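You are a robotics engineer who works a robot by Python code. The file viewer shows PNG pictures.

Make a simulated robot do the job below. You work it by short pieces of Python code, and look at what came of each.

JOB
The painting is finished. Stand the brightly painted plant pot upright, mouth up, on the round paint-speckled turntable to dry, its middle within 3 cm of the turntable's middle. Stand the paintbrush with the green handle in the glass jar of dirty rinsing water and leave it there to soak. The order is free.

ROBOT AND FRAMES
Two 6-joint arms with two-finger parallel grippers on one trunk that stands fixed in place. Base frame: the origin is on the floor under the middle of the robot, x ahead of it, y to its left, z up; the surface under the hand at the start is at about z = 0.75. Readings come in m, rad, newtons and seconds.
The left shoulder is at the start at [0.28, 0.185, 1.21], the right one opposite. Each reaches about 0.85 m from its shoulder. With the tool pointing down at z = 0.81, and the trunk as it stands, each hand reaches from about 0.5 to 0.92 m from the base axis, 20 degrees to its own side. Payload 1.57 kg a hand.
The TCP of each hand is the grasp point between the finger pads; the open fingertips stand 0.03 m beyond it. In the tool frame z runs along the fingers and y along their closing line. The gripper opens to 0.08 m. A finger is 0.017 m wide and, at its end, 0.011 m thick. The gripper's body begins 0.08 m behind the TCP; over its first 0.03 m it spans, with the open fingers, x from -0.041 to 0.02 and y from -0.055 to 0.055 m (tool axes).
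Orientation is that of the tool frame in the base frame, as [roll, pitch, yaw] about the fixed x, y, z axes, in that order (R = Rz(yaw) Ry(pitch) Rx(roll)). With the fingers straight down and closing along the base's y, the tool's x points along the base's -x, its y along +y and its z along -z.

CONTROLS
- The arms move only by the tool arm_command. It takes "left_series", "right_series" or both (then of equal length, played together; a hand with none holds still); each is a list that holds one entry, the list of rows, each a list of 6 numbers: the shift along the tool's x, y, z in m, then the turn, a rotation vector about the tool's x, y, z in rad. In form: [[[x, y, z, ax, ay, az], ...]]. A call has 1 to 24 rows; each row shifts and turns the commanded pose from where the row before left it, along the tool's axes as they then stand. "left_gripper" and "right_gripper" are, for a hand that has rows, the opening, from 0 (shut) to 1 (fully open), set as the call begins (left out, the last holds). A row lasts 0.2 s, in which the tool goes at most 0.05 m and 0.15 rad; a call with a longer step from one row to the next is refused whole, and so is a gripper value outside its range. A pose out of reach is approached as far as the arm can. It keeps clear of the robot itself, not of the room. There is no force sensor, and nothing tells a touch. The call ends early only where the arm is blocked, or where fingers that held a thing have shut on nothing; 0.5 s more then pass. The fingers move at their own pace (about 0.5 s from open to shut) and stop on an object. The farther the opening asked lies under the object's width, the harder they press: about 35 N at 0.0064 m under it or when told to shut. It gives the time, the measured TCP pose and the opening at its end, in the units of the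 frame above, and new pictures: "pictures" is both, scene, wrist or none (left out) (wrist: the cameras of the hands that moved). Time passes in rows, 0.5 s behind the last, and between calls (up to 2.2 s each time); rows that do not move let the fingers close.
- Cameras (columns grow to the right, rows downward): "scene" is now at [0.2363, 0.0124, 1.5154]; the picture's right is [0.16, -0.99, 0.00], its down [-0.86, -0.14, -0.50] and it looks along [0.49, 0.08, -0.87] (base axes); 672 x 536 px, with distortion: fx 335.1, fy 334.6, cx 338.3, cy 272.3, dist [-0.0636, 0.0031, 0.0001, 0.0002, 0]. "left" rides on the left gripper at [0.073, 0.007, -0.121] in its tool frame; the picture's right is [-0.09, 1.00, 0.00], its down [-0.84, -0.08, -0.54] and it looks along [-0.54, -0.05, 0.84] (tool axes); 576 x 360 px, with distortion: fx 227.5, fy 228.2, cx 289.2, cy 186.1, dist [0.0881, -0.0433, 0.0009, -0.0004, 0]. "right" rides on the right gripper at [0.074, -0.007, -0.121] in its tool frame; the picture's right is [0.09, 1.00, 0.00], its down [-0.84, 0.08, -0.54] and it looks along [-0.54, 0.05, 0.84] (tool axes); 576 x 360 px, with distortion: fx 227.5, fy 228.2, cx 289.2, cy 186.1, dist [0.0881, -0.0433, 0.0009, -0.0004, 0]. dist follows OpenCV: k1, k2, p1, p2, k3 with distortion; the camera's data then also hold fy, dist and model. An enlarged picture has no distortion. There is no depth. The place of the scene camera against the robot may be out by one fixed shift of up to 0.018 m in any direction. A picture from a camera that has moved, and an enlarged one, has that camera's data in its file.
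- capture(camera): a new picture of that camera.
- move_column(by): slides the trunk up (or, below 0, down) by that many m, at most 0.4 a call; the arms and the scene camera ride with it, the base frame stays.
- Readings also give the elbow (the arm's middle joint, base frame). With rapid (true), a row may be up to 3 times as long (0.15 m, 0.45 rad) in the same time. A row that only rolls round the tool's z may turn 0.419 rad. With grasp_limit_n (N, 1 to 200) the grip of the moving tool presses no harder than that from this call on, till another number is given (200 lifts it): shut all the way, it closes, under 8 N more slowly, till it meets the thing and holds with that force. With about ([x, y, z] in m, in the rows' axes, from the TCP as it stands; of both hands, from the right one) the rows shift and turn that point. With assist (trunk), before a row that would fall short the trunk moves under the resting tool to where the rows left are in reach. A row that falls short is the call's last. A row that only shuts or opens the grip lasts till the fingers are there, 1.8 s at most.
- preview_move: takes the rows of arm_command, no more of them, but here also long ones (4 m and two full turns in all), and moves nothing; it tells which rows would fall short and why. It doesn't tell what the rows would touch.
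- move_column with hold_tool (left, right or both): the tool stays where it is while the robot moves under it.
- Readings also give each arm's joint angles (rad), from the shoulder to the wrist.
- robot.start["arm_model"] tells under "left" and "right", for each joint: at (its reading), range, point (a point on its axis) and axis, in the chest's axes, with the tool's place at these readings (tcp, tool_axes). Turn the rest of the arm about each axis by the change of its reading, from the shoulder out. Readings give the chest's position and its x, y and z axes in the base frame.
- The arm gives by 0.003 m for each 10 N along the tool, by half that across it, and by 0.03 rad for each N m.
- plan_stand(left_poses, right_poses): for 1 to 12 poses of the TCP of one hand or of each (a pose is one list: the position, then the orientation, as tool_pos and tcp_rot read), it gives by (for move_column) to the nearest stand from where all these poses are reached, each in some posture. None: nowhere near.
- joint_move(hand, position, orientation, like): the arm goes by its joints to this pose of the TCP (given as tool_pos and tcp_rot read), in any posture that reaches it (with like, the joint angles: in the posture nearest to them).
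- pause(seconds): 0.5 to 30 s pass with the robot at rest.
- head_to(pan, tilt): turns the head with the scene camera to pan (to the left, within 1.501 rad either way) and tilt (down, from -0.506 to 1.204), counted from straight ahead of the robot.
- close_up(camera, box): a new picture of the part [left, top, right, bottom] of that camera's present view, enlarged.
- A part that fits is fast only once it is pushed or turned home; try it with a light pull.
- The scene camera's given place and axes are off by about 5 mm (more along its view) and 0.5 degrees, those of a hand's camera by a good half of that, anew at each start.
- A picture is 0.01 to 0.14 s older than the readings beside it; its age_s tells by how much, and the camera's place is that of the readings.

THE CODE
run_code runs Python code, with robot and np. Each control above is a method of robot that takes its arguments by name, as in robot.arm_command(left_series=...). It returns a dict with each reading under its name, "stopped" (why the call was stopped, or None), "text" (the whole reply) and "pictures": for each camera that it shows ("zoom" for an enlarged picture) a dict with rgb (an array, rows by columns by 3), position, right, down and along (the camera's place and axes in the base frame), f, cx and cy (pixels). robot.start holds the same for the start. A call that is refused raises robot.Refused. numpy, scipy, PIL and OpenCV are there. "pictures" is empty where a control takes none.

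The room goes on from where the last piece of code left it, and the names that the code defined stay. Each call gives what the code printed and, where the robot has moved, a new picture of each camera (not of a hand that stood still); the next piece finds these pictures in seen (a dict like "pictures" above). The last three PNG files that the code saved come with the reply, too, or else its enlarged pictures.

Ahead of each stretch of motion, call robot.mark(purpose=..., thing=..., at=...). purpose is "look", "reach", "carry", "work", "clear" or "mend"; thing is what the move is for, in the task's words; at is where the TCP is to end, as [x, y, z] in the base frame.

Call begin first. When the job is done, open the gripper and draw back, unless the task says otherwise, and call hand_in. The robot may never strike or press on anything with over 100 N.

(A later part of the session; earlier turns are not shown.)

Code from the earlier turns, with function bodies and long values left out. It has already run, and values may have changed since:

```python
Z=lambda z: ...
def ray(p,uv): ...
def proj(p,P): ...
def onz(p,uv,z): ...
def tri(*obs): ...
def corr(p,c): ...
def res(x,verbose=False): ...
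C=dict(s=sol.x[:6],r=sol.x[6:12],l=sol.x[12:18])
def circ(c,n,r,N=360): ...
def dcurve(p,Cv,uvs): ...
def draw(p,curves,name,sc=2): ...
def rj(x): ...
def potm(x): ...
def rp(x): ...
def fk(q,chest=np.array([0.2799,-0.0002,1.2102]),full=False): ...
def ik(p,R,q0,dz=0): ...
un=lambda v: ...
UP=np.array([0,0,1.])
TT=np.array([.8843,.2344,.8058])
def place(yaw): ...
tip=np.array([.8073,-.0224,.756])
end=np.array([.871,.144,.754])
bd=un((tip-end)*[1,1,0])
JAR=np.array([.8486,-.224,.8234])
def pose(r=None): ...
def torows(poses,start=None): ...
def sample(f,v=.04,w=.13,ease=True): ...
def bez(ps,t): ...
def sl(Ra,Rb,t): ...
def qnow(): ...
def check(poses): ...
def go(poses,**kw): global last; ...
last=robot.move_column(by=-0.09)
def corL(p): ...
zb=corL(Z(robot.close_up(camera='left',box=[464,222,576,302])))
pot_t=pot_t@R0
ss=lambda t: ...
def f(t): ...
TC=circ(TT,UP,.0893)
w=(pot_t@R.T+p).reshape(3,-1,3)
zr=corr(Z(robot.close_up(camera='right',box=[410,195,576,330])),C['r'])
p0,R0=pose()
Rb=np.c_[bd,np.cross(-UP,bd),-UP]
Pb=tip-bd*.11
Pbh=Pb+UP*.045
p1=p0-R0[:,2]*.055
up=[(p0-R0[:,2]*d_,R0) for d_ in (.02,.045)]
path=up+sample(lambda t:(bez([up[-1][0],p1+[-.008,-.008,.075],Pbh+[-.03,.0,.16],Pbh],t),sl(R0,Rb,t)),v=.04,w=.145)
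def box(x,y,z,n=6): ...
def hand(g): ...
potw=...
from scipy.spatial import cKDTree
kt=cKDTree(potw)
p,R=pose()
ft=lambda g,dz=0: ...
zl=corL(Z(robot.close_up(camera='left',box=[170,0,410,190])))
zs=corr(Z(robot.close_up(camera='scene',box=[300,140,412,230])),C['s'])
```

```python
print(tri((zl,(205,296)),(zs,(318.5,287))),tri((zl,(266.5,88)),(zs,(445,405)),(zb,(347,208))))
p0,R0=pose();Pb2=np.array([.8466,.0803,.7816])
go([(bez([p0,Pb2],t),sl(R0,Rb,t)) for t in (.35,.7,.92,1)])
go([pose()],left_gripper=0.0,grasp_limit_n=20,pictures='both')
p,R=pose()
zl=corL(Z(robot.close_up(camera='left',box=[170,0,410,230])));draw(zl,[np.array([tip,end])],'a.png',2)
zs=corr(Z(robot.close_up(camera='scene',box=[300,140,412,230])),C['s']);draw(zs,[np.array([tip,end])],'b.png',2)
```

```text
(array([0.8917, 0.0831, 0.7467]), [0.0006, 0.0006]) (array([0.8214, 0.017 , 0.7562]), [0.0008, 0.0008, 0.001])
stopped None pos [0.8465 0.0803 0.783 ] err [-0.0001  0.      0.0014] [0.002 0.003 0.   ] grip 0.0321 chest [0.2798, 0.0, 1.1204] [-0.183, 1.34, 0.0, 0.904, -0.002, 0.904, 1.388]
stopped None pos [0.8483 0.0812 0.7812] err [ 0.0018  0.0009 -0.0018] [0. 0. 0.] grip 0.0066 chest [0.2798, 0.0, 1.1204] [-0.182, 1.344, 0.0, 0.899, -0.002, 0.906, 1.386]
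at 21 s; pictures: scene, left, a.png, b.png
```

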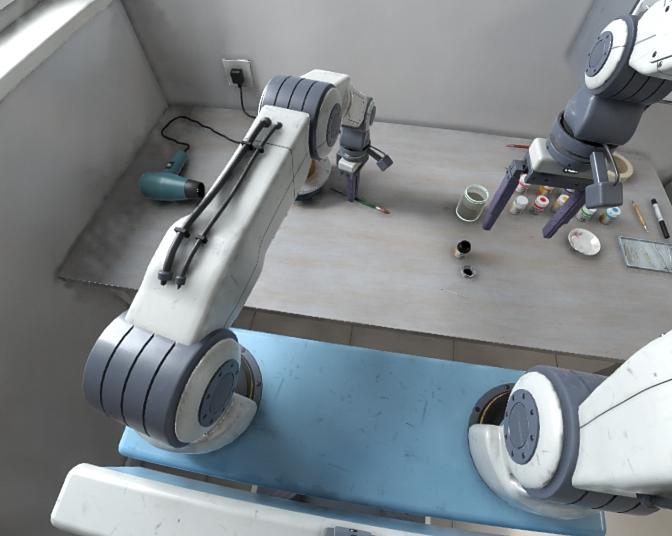

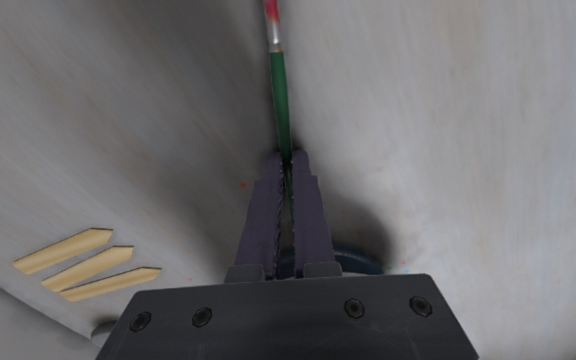

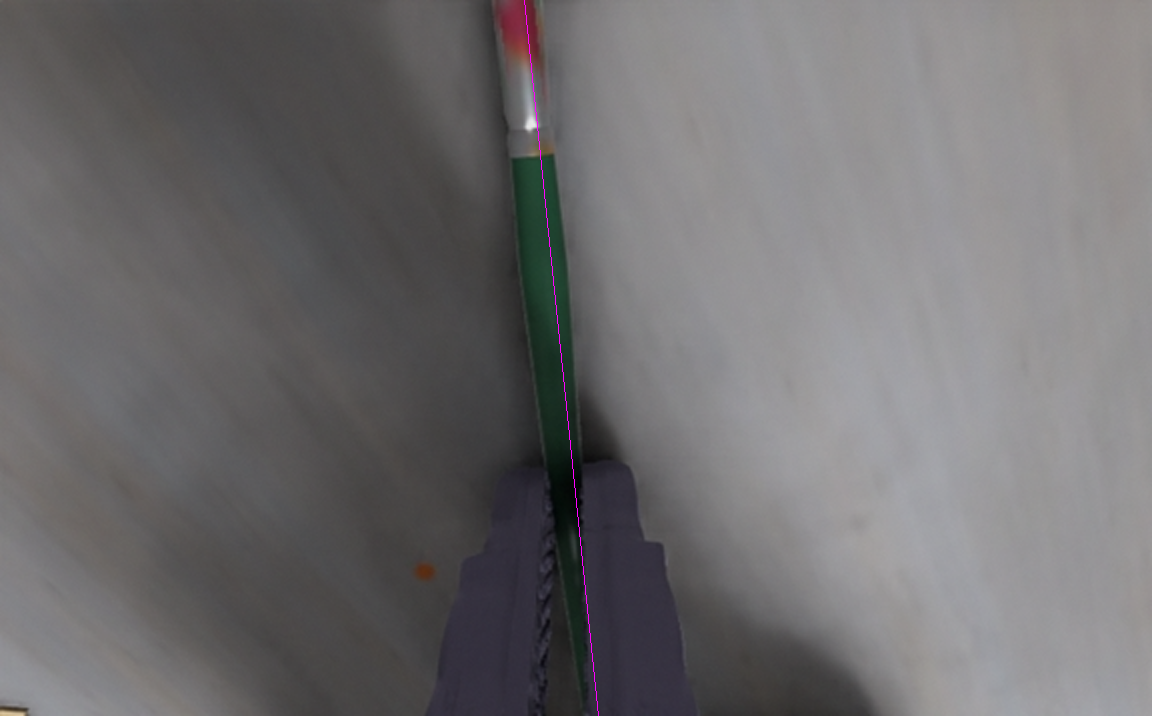

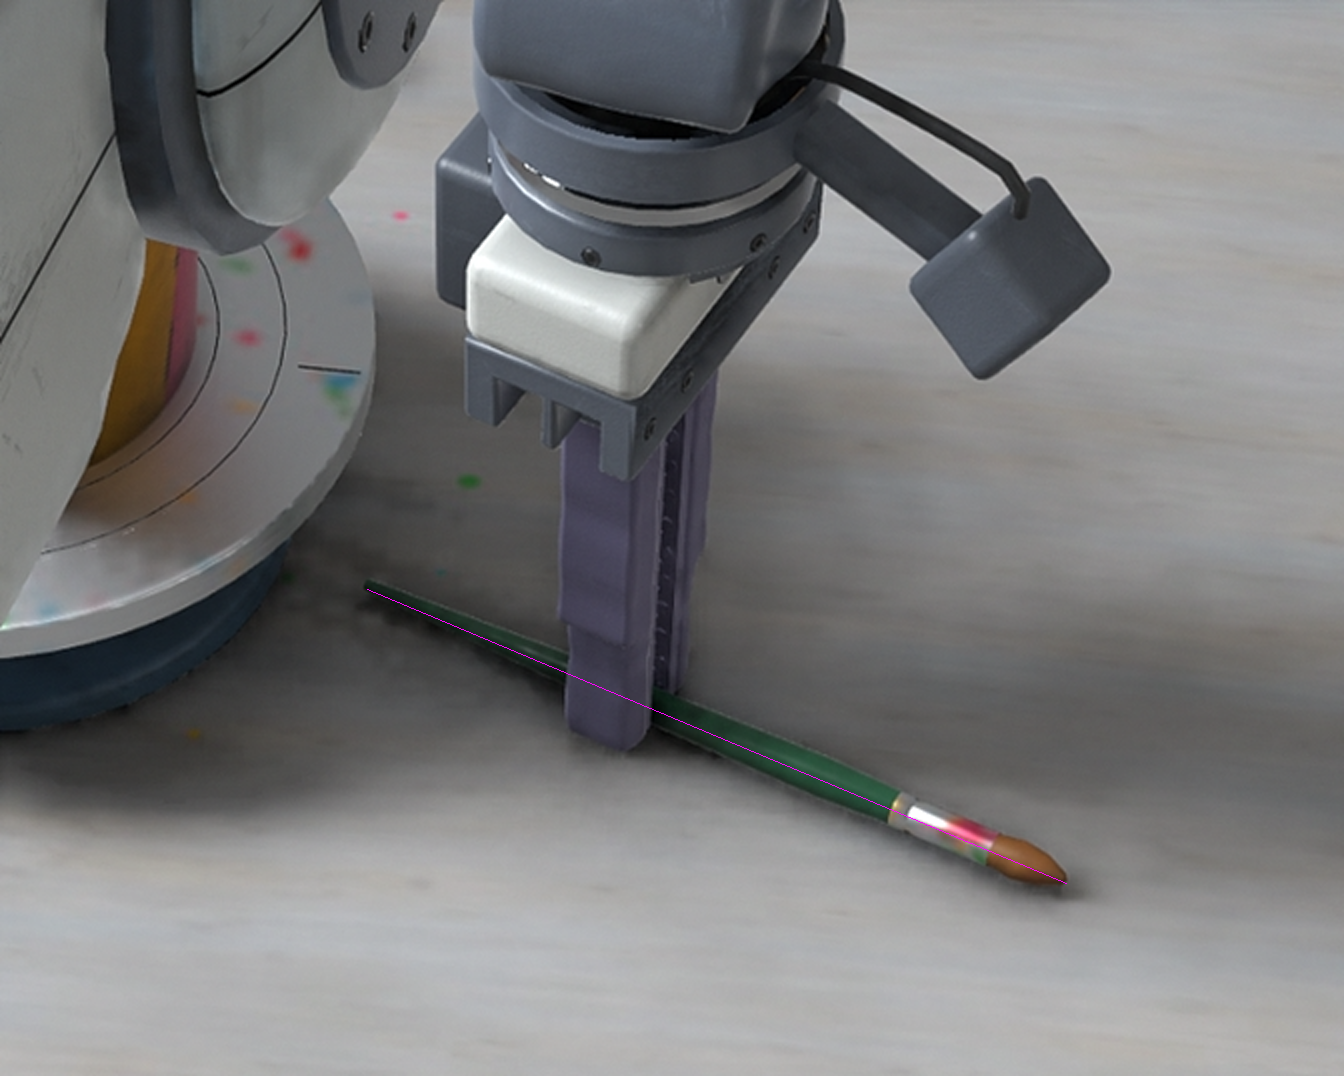

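```python
p0,R0=pose()
tip_t=np.array([.1105,0,.0255]);end_t=np.array([-.068,0,.0265])
def jarpose(az,lean,off,z):
    h=np.array([np.cos(np.radians(az)),np.sin(np.radians(az)),0]);pt=np.radians(lean)
    z_=h*np.cos(pt)-UP*np.sin(pt);x_=-h*np.sin(pt)-UP*np.cos(pt);Rj=np.c_[x_,np.cross(z_,x_),z_]
    return np.r_[JAR[:2],z]+h*off-Rj@tip_t,Rj
dz=last['chest position'][2]-1.2102;ch=np.array([0.2799,-0.0002,1.2102+dz])
AZ=-50
Pjh,Rj=jarpose(AZ,22,.008,.84);Pj,_=jarpose(AZ,22,-.016,.758)
qa,_=ik(p0,R0,qnow(),dz);qb,_=ik(p0+UP*.13+bd*.055,R0,qa,dz)
qd,e1=ik(Pjh,Rj,[-.5,1.1,1.3,-.6,-.6,.4],dz);qc,e2=ik(Pjh+UP*.035+[0,.03,0],Rj,qd,dz)
qc[3:]=.75*qd[3:]+.25*qb[3:];qc[4]=.85*qd[4]+.15*qb[4];qb[4]-=.25;qb[5]-=.15
print(qa,qb,qc,qd,e1,e2)
path=sample(lambda t:fk(bez([qa,qb,qc,qd],t),ch),v=.04,w=.13);path[-1]=(Pjh,Rj)
check(path)
rh=np.array(last['right_tool_pos'])+np.vstack(list(hand(.08).values()))*[-1,1,-1];kr=cKDTree(rh);q=qa
for p,R in path:
    q,_=ik(p,R,q,dz);js=fk(q,ch,True)[2];fa=np.vstack([np.linspace(js[3],js[4],10),np.linspace(js[4],p,10)])
    print((p+R@tip_t).round(3),'end-pot',round(kt.query(p+R@end_t)[0],3),'hand-pot',round(kt.query(np.vstack(list(hand(.007).values()))@R.T+p)[0].min(),3),'arm axis-right hand',round(kr.query(fa)[0].min(),3))
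print(len(path),robot.preview_move(left_series=[torows(path+[(Pj,Rj)])])['text'])
```

```text
[-0.18082781  1.34506098  0.89608321 -0.00207495  0.9036671   1.38764674] [-0.27562834  1.04669768  1.05889685 -0.00151645  0.7893545   1.33193715] [-0.48643223  0.99295091  1.44357999 -0.46712159 -0.31309892  0.68437844] [-0.53695717  1.1070675   1.33166639 -0.62232331 -0.55176717  0.41852554] 6.868578836743825e-09 4.68930442885166e-13
[0.855 0.073 0.797] [-0.19  1.31  0.92 -0.    0.88  1.38] 0.0
[0.868 0.058 0.821] [-0.22  1.25  0.96 -0.02  0.83  1.35] 0.0
[0.88  0.042 0.84 ] [-0.25  1.2   1.01 -0.05  0.74  1.3 ] 0.0
[0.89  0.027 0.854] [-0.27  1.17  1.05 -0.08  0.66  1.25] 0.0
[0.898 0.013 0.865] [-0.29  1.14  1.09 -0.11  0.58  1.2 ] 0.0
[ 0.905 -0.002  0.875] [-0.31  1.12  1.12 -0.14  0.49  1.15] 0.0
[ 0.911 -0.017  0.884] [-0.33  1.1   1.15 -0.18  0.41  1.1 ] 0.0
[ 0.916 -0.033  0.892] [-0.35  1.08  1.18 -0.21  0.32  1.05] 0.0
[ 0.918 -0.05   0.9  ] [-0.37  1.07  1.21 -0.25  0.24  0.99] 0.0
[ 0.92  -0.068  0.907] [-0.39  1.06  1.24 -0.28  0.16  0.94] 0.0
[ 0.92  -0.086  0.914] [-0.41  1.06  1.26 -0.32  0.07  0.89] 0.0
[ 0.918 -0.105  0.92 ] [-0.43  1.05  1.28 -0.35 -0.01  0.83] 0.0
[ 0.914 -0.124  0.927] [-0.44  1.05  1.3  -0.39 -0.09  0.78] 0.0
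[ 0.909 -0.144  0.932] [-0.46  1.05  1.32 -0.43 -0.17  0.72] 0.0
[ 0.903 -0.164  0.938] [-0.48  1.05  1.34 -0.46 -0.25  0.67] 0.0
[ 0.895 -0.184  0.943] [-0.49  1.06  1.35 -0.5  -0.33  0.61] 0.0
[ 0.885 -0.203  0.947] [-0.51  1.07  1.35 -0.54 -0.4   0.55] 0.0
[ 0.876 -0.222  0.95 ] [-0.52  1.08  1.35 -0.58 -0.48  0.49] 0.0
[ 0.868 -0.236  0.952] [-0.53  1.1   1.34 -0.61 -0.53  0.44] 0.0
[ 0.865 -0.244  0.952] [-0.54  1.11  1.33 -0.62 -0.55  0.42] 0.0
[ 0.814 -0.029  0.77 ] end-pot 0.036 hand-pot 0.051 arm axis-right hand 0.258
[ 0.822 -0.042  0.791] end-pot 0.029 hand-pot 0.059 arm axis-right hand 0.247
[ 0.828 -0.053  0.806] end-pot 0.052 hand-pot 0.065 arm axis-right hand 0.236
[ 0.832 -0.062  0.814] end-pot 0.079 hand-pot 0.075 arm axis-right hand 0.226
[ 0.836 -0.07   0.819] end-pot 0.106 hand-pot 0.085 arm axis-right hand 0.217
[ 0.839 -0.077  0.823] end-pot 0.134 hand-pot 0.098 arm axis-right hand 0.207
[ 0.842 -0.085  0.825] end-pot 0.161 hand-pot 0.112 arm axis-right hand 0.199
[ 0.845 -0.093  0.827] end-pot 0.188 hand-pot 0.127 arm axis-right hand 0.19
[ 0.847 -0.102  0.828] end-pot 0.213 hand-pot 0.144 arm axis-right hand 0.182
[ 0.849 -0.111  0.83 ] end-pot 0.237 hand-pot 0.162 arm axis-right hand 0.174
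[ 0.851 -0.121  0.831] end-pot 0.262 hand-pot 0.181 arm axis-right hand 0.166
[ 0.852 -0.131  0.832] end-pot 0.287 hand-pot 0.198 arm axis-right hand 0.159
[ 0.853 -0.143  0.833] end-pot 0.312 hand-pot 0.211 arm axis-right hand 0.151
[ 0.854 -0.155  0.834] end-pot 0.337 hand-pot 0.221 arm axis-right hand 0.143
[ 0.854 -0.168  0.836] end-pot 0.361 hand-pot 0.227 arm axis-right hand 0.136
[ 0.853 -0.182  0.837] end-pot 0.386 hand-pot 0.232 arm axis-right hand 0.129
[ 0.853 -0.197  0.838] end-pot 0.41 hand-pot 0.235 arm axis-right hand 0.122
[ 0.852 -0.212  0.839] end-pot 0.433 hand-pot 0.238 arm axis-right hand 0.115
[ 0.853 -0.224  0.84 ] end-pot 0.45 hand-pot 0.241 arm axis-right hand 0.111
[ 0.854 -0.23   0.84 ] end-pot 0.459 hand-pot 0.242 arm axis-right hand 0.109
20 every row is in reach
at 21 s; pictures: scene
```

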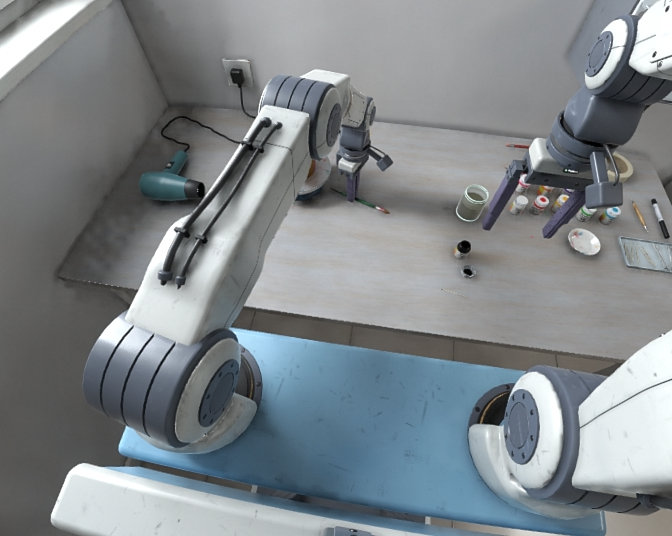

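```python
qc,e2=ik(Pjh+UP*.075+[0,.03,0],Rj,qd,dz);qc[3:]=[-0.467,-0.313,0.684]
path=sample(lambda t:fk(bez([qa,qb,qc,qd],t),ch),v=.04,w=.145);path[-1]=(Pjh,Rj)
q=qa
for p,R in path:
    q,_=ik(p,R,q,dz);print((p+R@tip_t).round(3),q.round(2))
pv=robot.preview_move(left_series=[torows(path)])['text'];print(pv)
if 'every row is in reach' in pv:
    robot.mark(purpose='carry',thing='the paintbrush with the green handle',at=[float(v) for v in Pj])
    go(path,pictures='both')
    JC=circ(JAR,UP,.0276)
    def views():
        global zl,zs,zr
        p,R=pose();L=np.array([p+R@tip_t,p+R@end_t])
        zl=corL(Z(robot.close_up(camera='left',box=[150,0,420,200])));draw(zl,[L,JC],'a.png',1)
        zs=corr(Z(robot.close_up(camera='scene',box=[420,110,560,230])),C['s']);draw(zs,[L,JC],'b.png',2)
        zr=corr(Z(robot.close_up(camera='right',box=[205,185,325,260])),C['r']);draw(zr,[L,JC],'c.png',2)
    views()
```

```text
[ 0.814 -0.03   0.771] [-0.19  1.31  0.92 -0.    0.88  1.38]
[ 0.823 -0.042  0.793] [-0.22  1.25  0.96 -0.02  0.82  1.34]
[ 0.83  -0.054  0.811] [-0.25  1.19  1.01 -0.05  0.73  1.29]
[ 0.836 -0.065  0.823] [-0.27  1.15  1.06 -0.08  0.64  1.24]
[ 0.841 -0.074  0.831] [-0.3   1.11  1.1  -0.12  0.55  1.18]
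[ 0.845 -0.083  0.837] [-0.32  1.09  1.14 -0.16  0.45  1.13]
[ 0.849 -0.092  0.842] [-0.34  1.06  1.17 -0.2   0.36  1.07]
[ 0.852 -0.101  0.846] [-0.37  1.05  1.21 -0.24  0.27  1.01]
[ 0.855 -0.112  0.849] [-0.39  1.03  1.24 -0.28  0.17  0.95]
[ 0.858 -0.123  0.852] [-0.41  1.02  1.27 -0.32  0.08  0.89]
[ 0.859 -0.135  0.854] [-0.43  1.02  1.29 -0.36 -0.01  0.83]
[ 0.86  -0.148  0.856] [-0.45  1.01  1.31 -0.4  -0.11  0.77]
[ 0.861 -0.163  0.857] [-0.46  1.02  1.33 -0.44 -0.2   0.7 ]
[ 0.86  -0.178  0.857] [-0.48  1.02  1.35 -0.48 -0.29  0.64]
[ 0.858 -0.194  0.856] [-0.5   1.04  1.35 -0.53 -0.38  0.57]
[ 0.856 -0.211  0.852] [-0.52  1.06  1.35 -0.57 -0.46  0.5 ]
[ 0.854 -0.224  0.845] [-0.53  1.09  1.34 -0.6  -0.52  0.45]
[ 0.854 -0.23   0.84 ] [-0.54  1.11  1.33 -0.62 -0.55  0.42]
every row is in reach
stopped None pos [ 0.8616 -0.2435  0.9535] err [-0.0036  0.0002  0.0015] [-0.004 -0.005  0.001] grip 0.0066 chest [0.2798, 0.0, 1.1204] [-0.539, 1.096, 0.0, 1.351, -0.607, -0.564, 0.403]
at 25 s; pictures: scene, left, a.png, b.png, c.png
```

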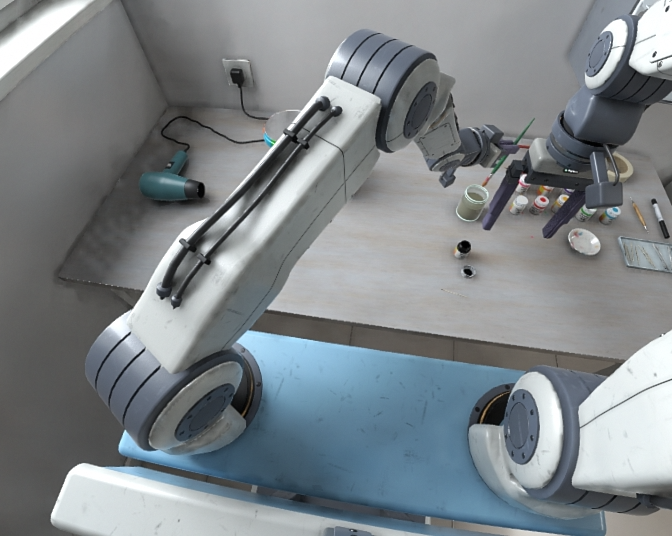

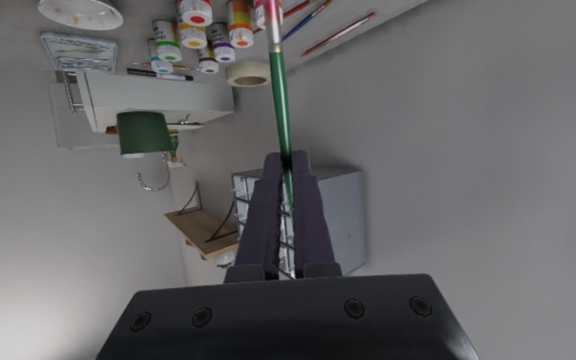

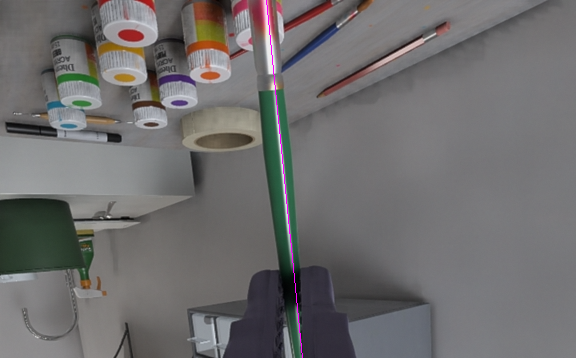

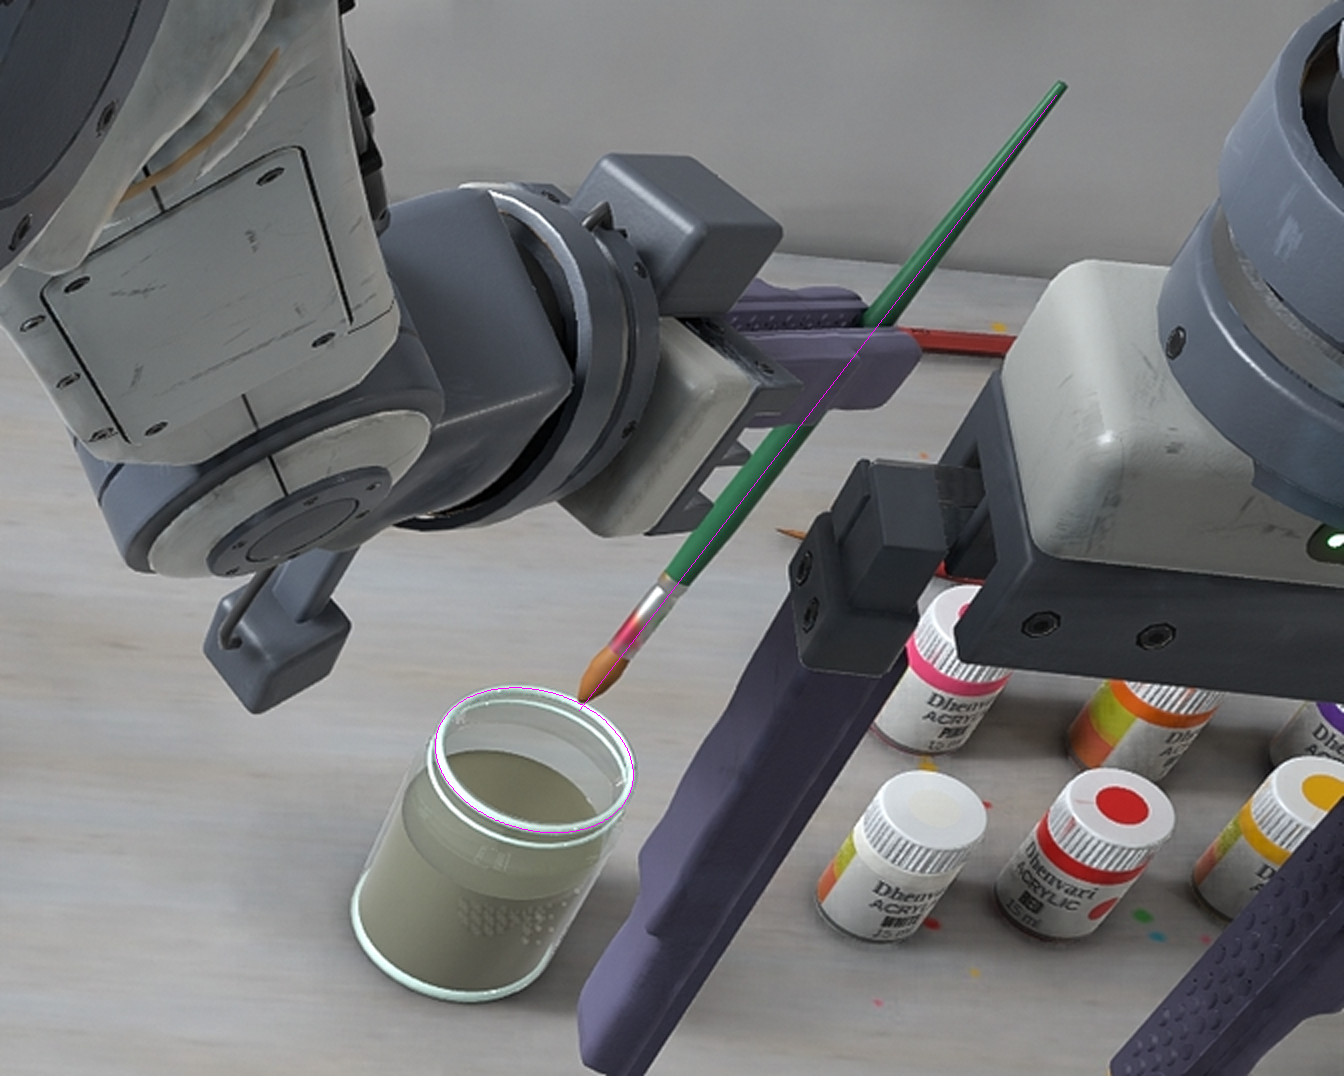

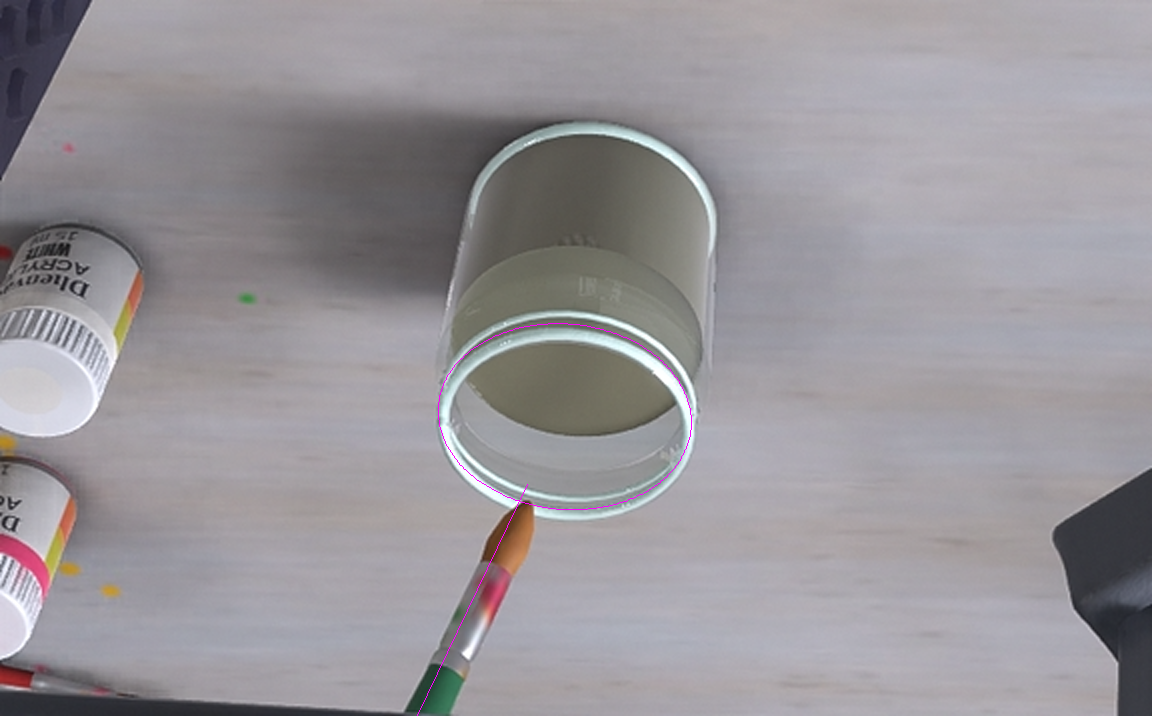

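```python
p0,R0=pose();print(tri((zs,(291,351)),(zr,(264,250))),p0+R0@tip_t)
go([(bez([p0,Pj],t),sl(R0,Rj,t)) for t in (.12,.34,.56,.76,.9,.97,1)],pictures='both')
views()
```

```text
(array([ 0.8494, -0.2293,  0.8465]), [0.0006, 0.0006]) [ 0.85076293 -0.23032499  0.84138632]
stopped None pos [ 0.8503 -0.2258  0.8701] err [ 0.0006 -0.0005  0.0001] [-0.002 -0.002  0.002] grip 0.0066 chest [0.2798, 0.0, 1.1204] [-0.52, 1.264, 0.0, 1.346, -0.52, -0.703, 0.276]
at 26 s; pictures: scene, left, a.png, b.png, c.png
```

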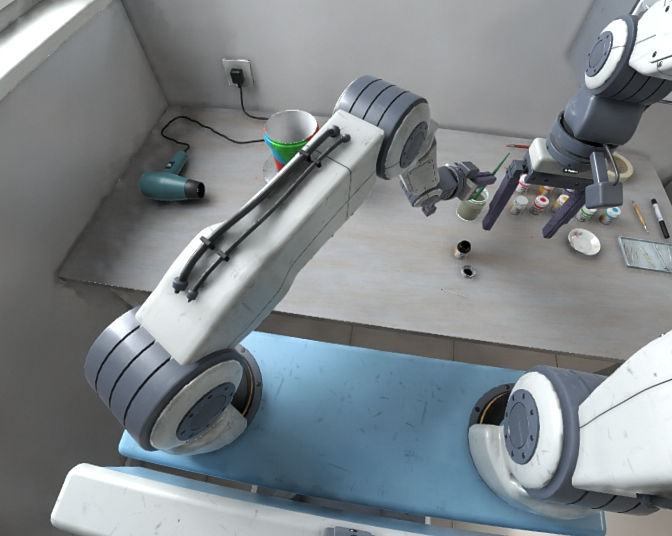

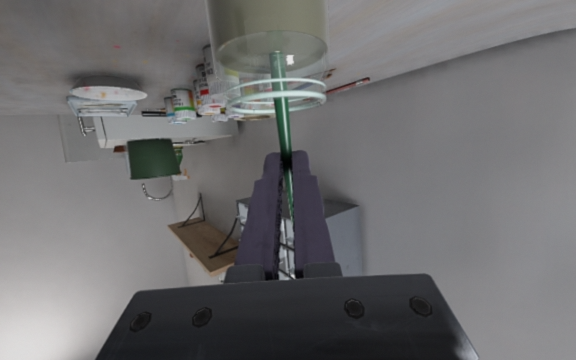

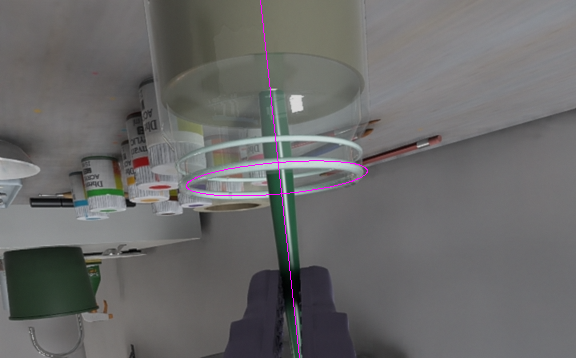

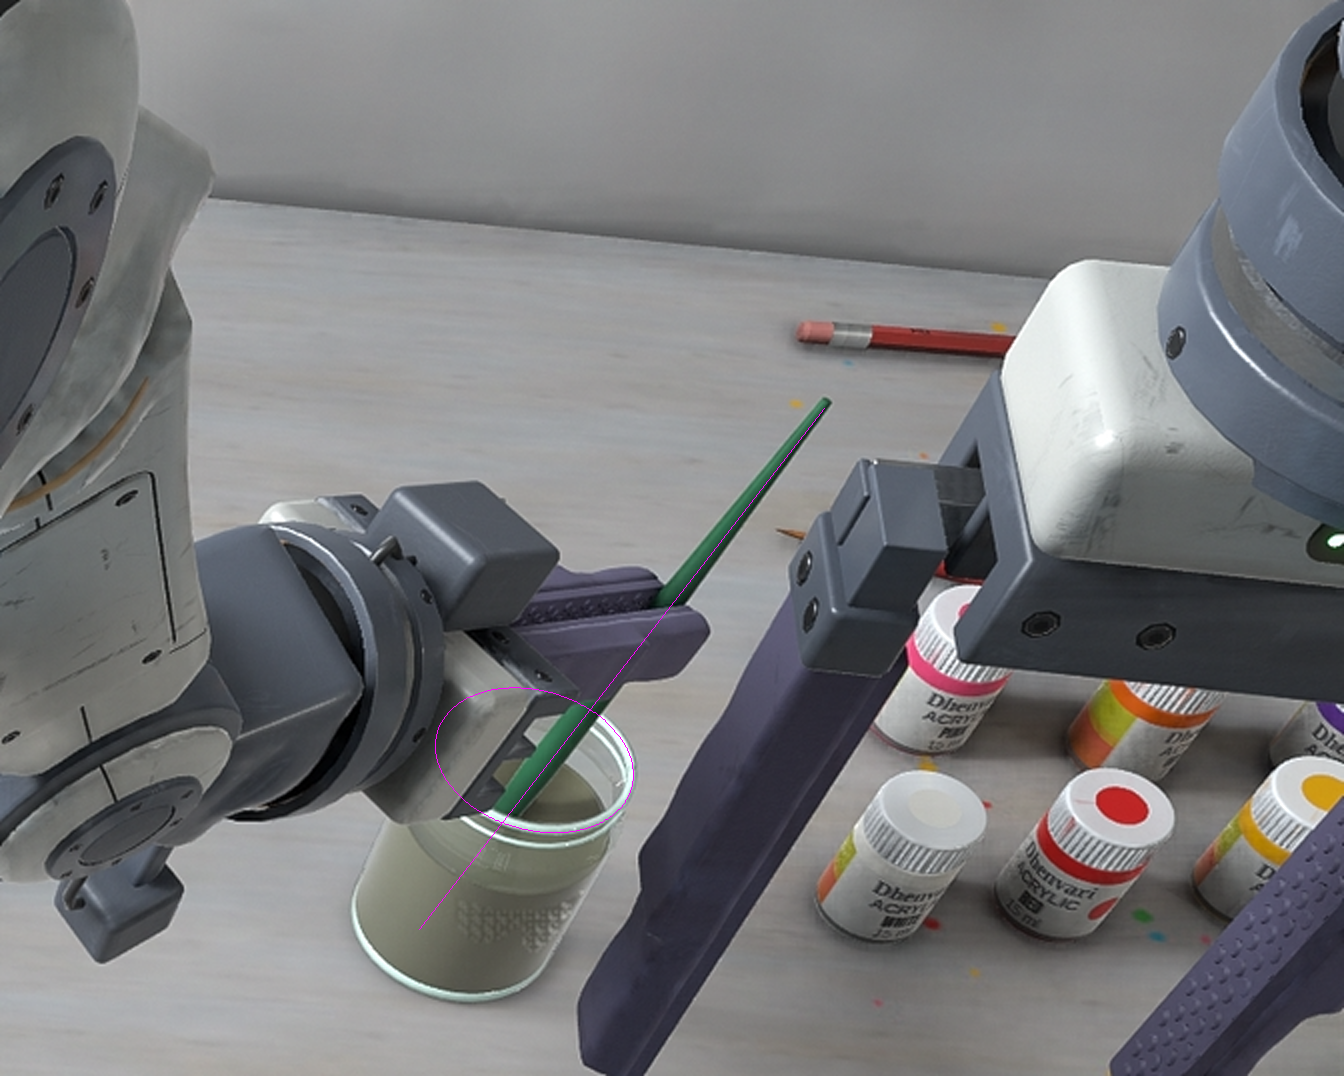

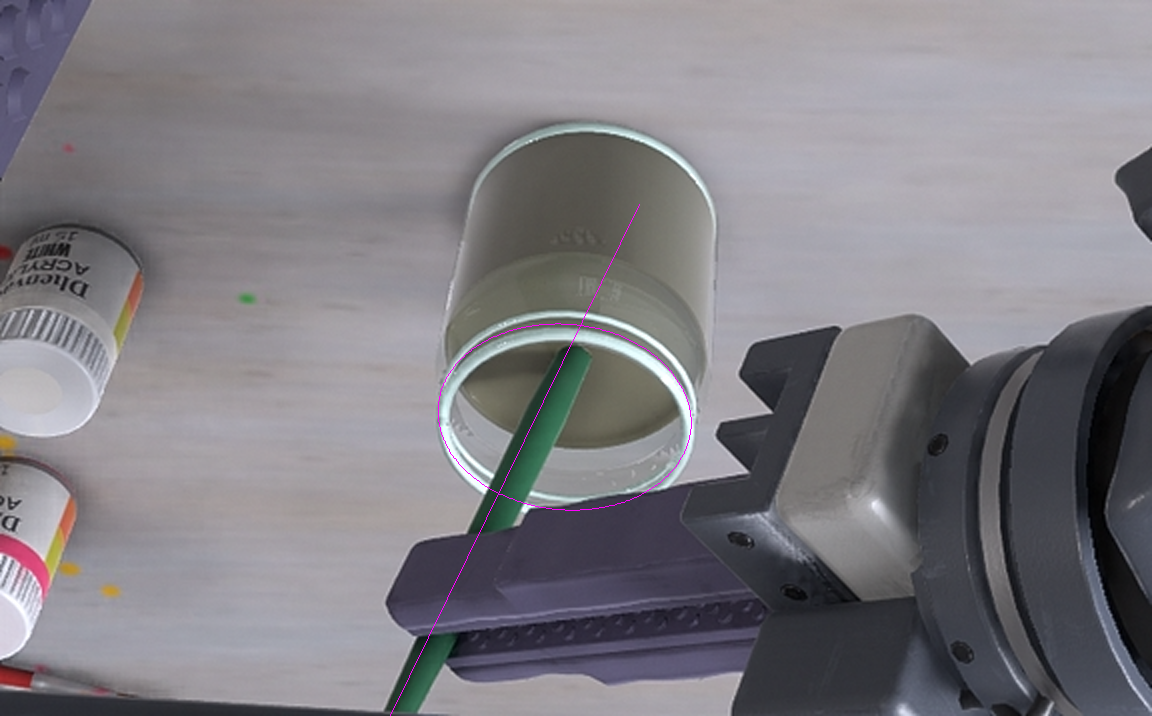

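```python
p0,R0=pose();Pe=p0+np.array([-.05,.10,.08])
back=sample(lambda t:(bez([p0,p0-R0[:,2]*.06,Pe],t),R0),v=.04)
print(robot.preview_move(left_series=[torows(back)])['text'])
robot.mark(purpose='clear',thing='the paintbrush with the green handle',at=[float(v) for v in Pe])
go([(p0,R0)]*3+back,left_gripper=1.0,pictures='both')
zs=corr(Z(robot.close_up(camera='scene',box=[420,130,560,242])),C['s']);draw(zs,[JC],'a.png',1)
zr=corr(Z(robot.close_up(camera='right',box=[205,185,325,260])),C['r']);draw(zr,[JC],'b.png',1)
zr2=corr(Z(robot.close_up(camera='right',box=[410,195,576,330])),C['r']);draw(zr2,[TC,circ(TT+UP*.127,UP,.0605),circ(TT,UP,.05)],'c.png',2)
```

```text
every row is in reach
stopped None pos [ 0.8003 -0.1253  0.951 ] err [0.     0.0005 0.0009] [-0.001  0.001 -0.001] grip 0.0794 chest [0.2798, -0.0001, 1.1204] [-0.37, 0.904, 0.0, 1.883, -0.614, -0.89, 0.218]
at 29 s; pictures: scene, left, a.png, b.png, c.png
```

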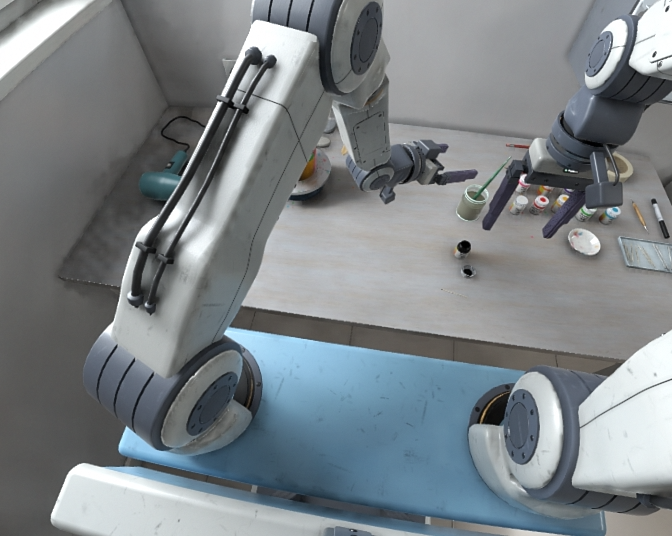

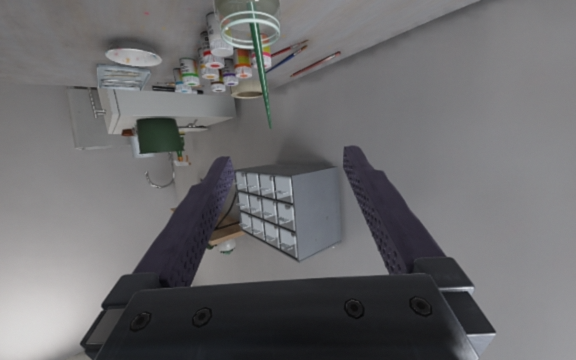

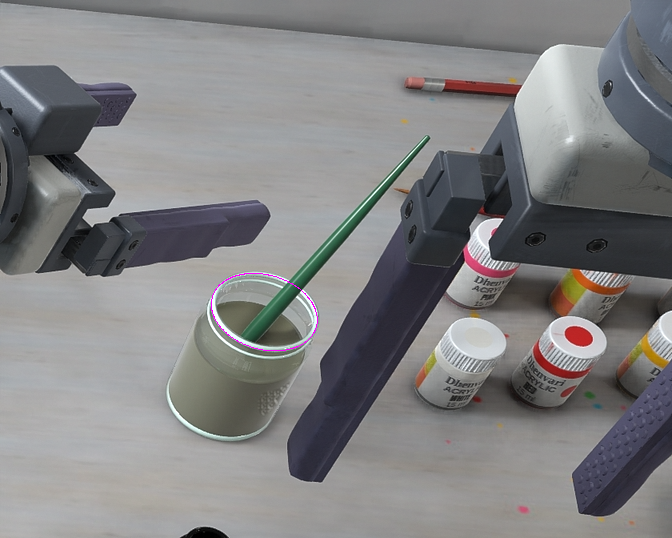

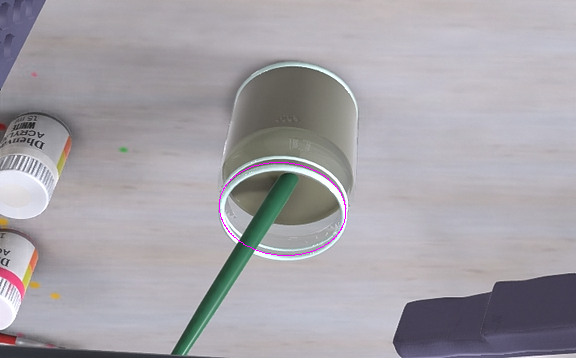

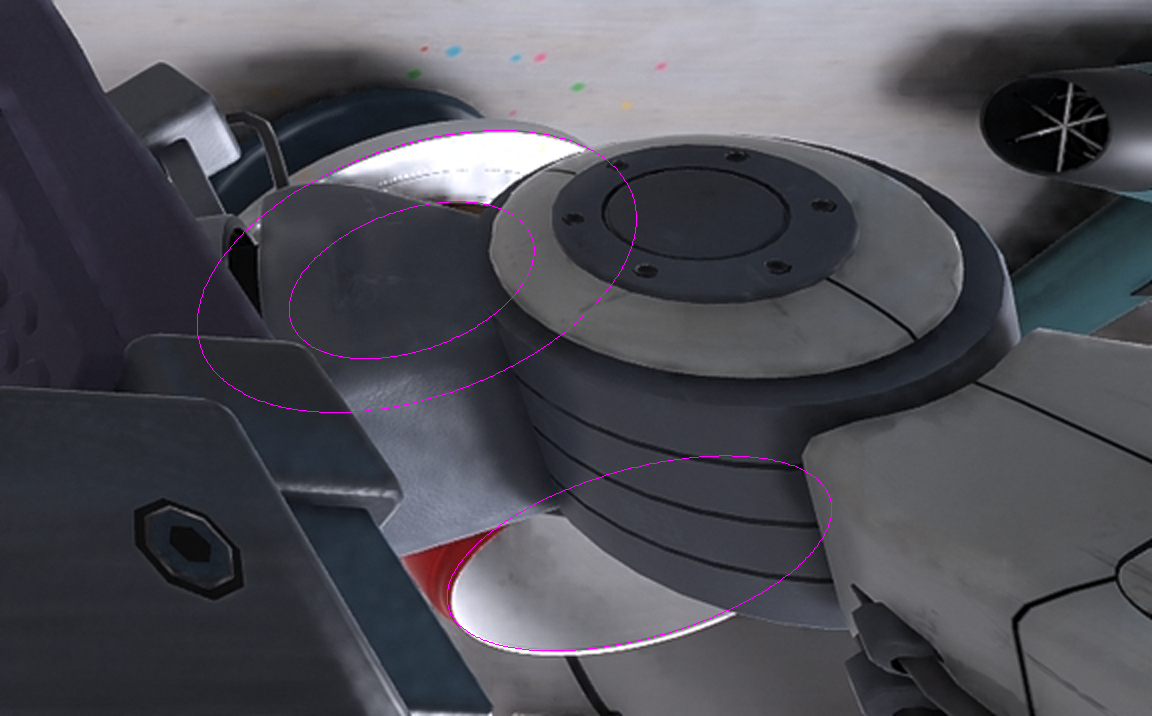

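Request:
hand_in()

```text
Handed in.
```

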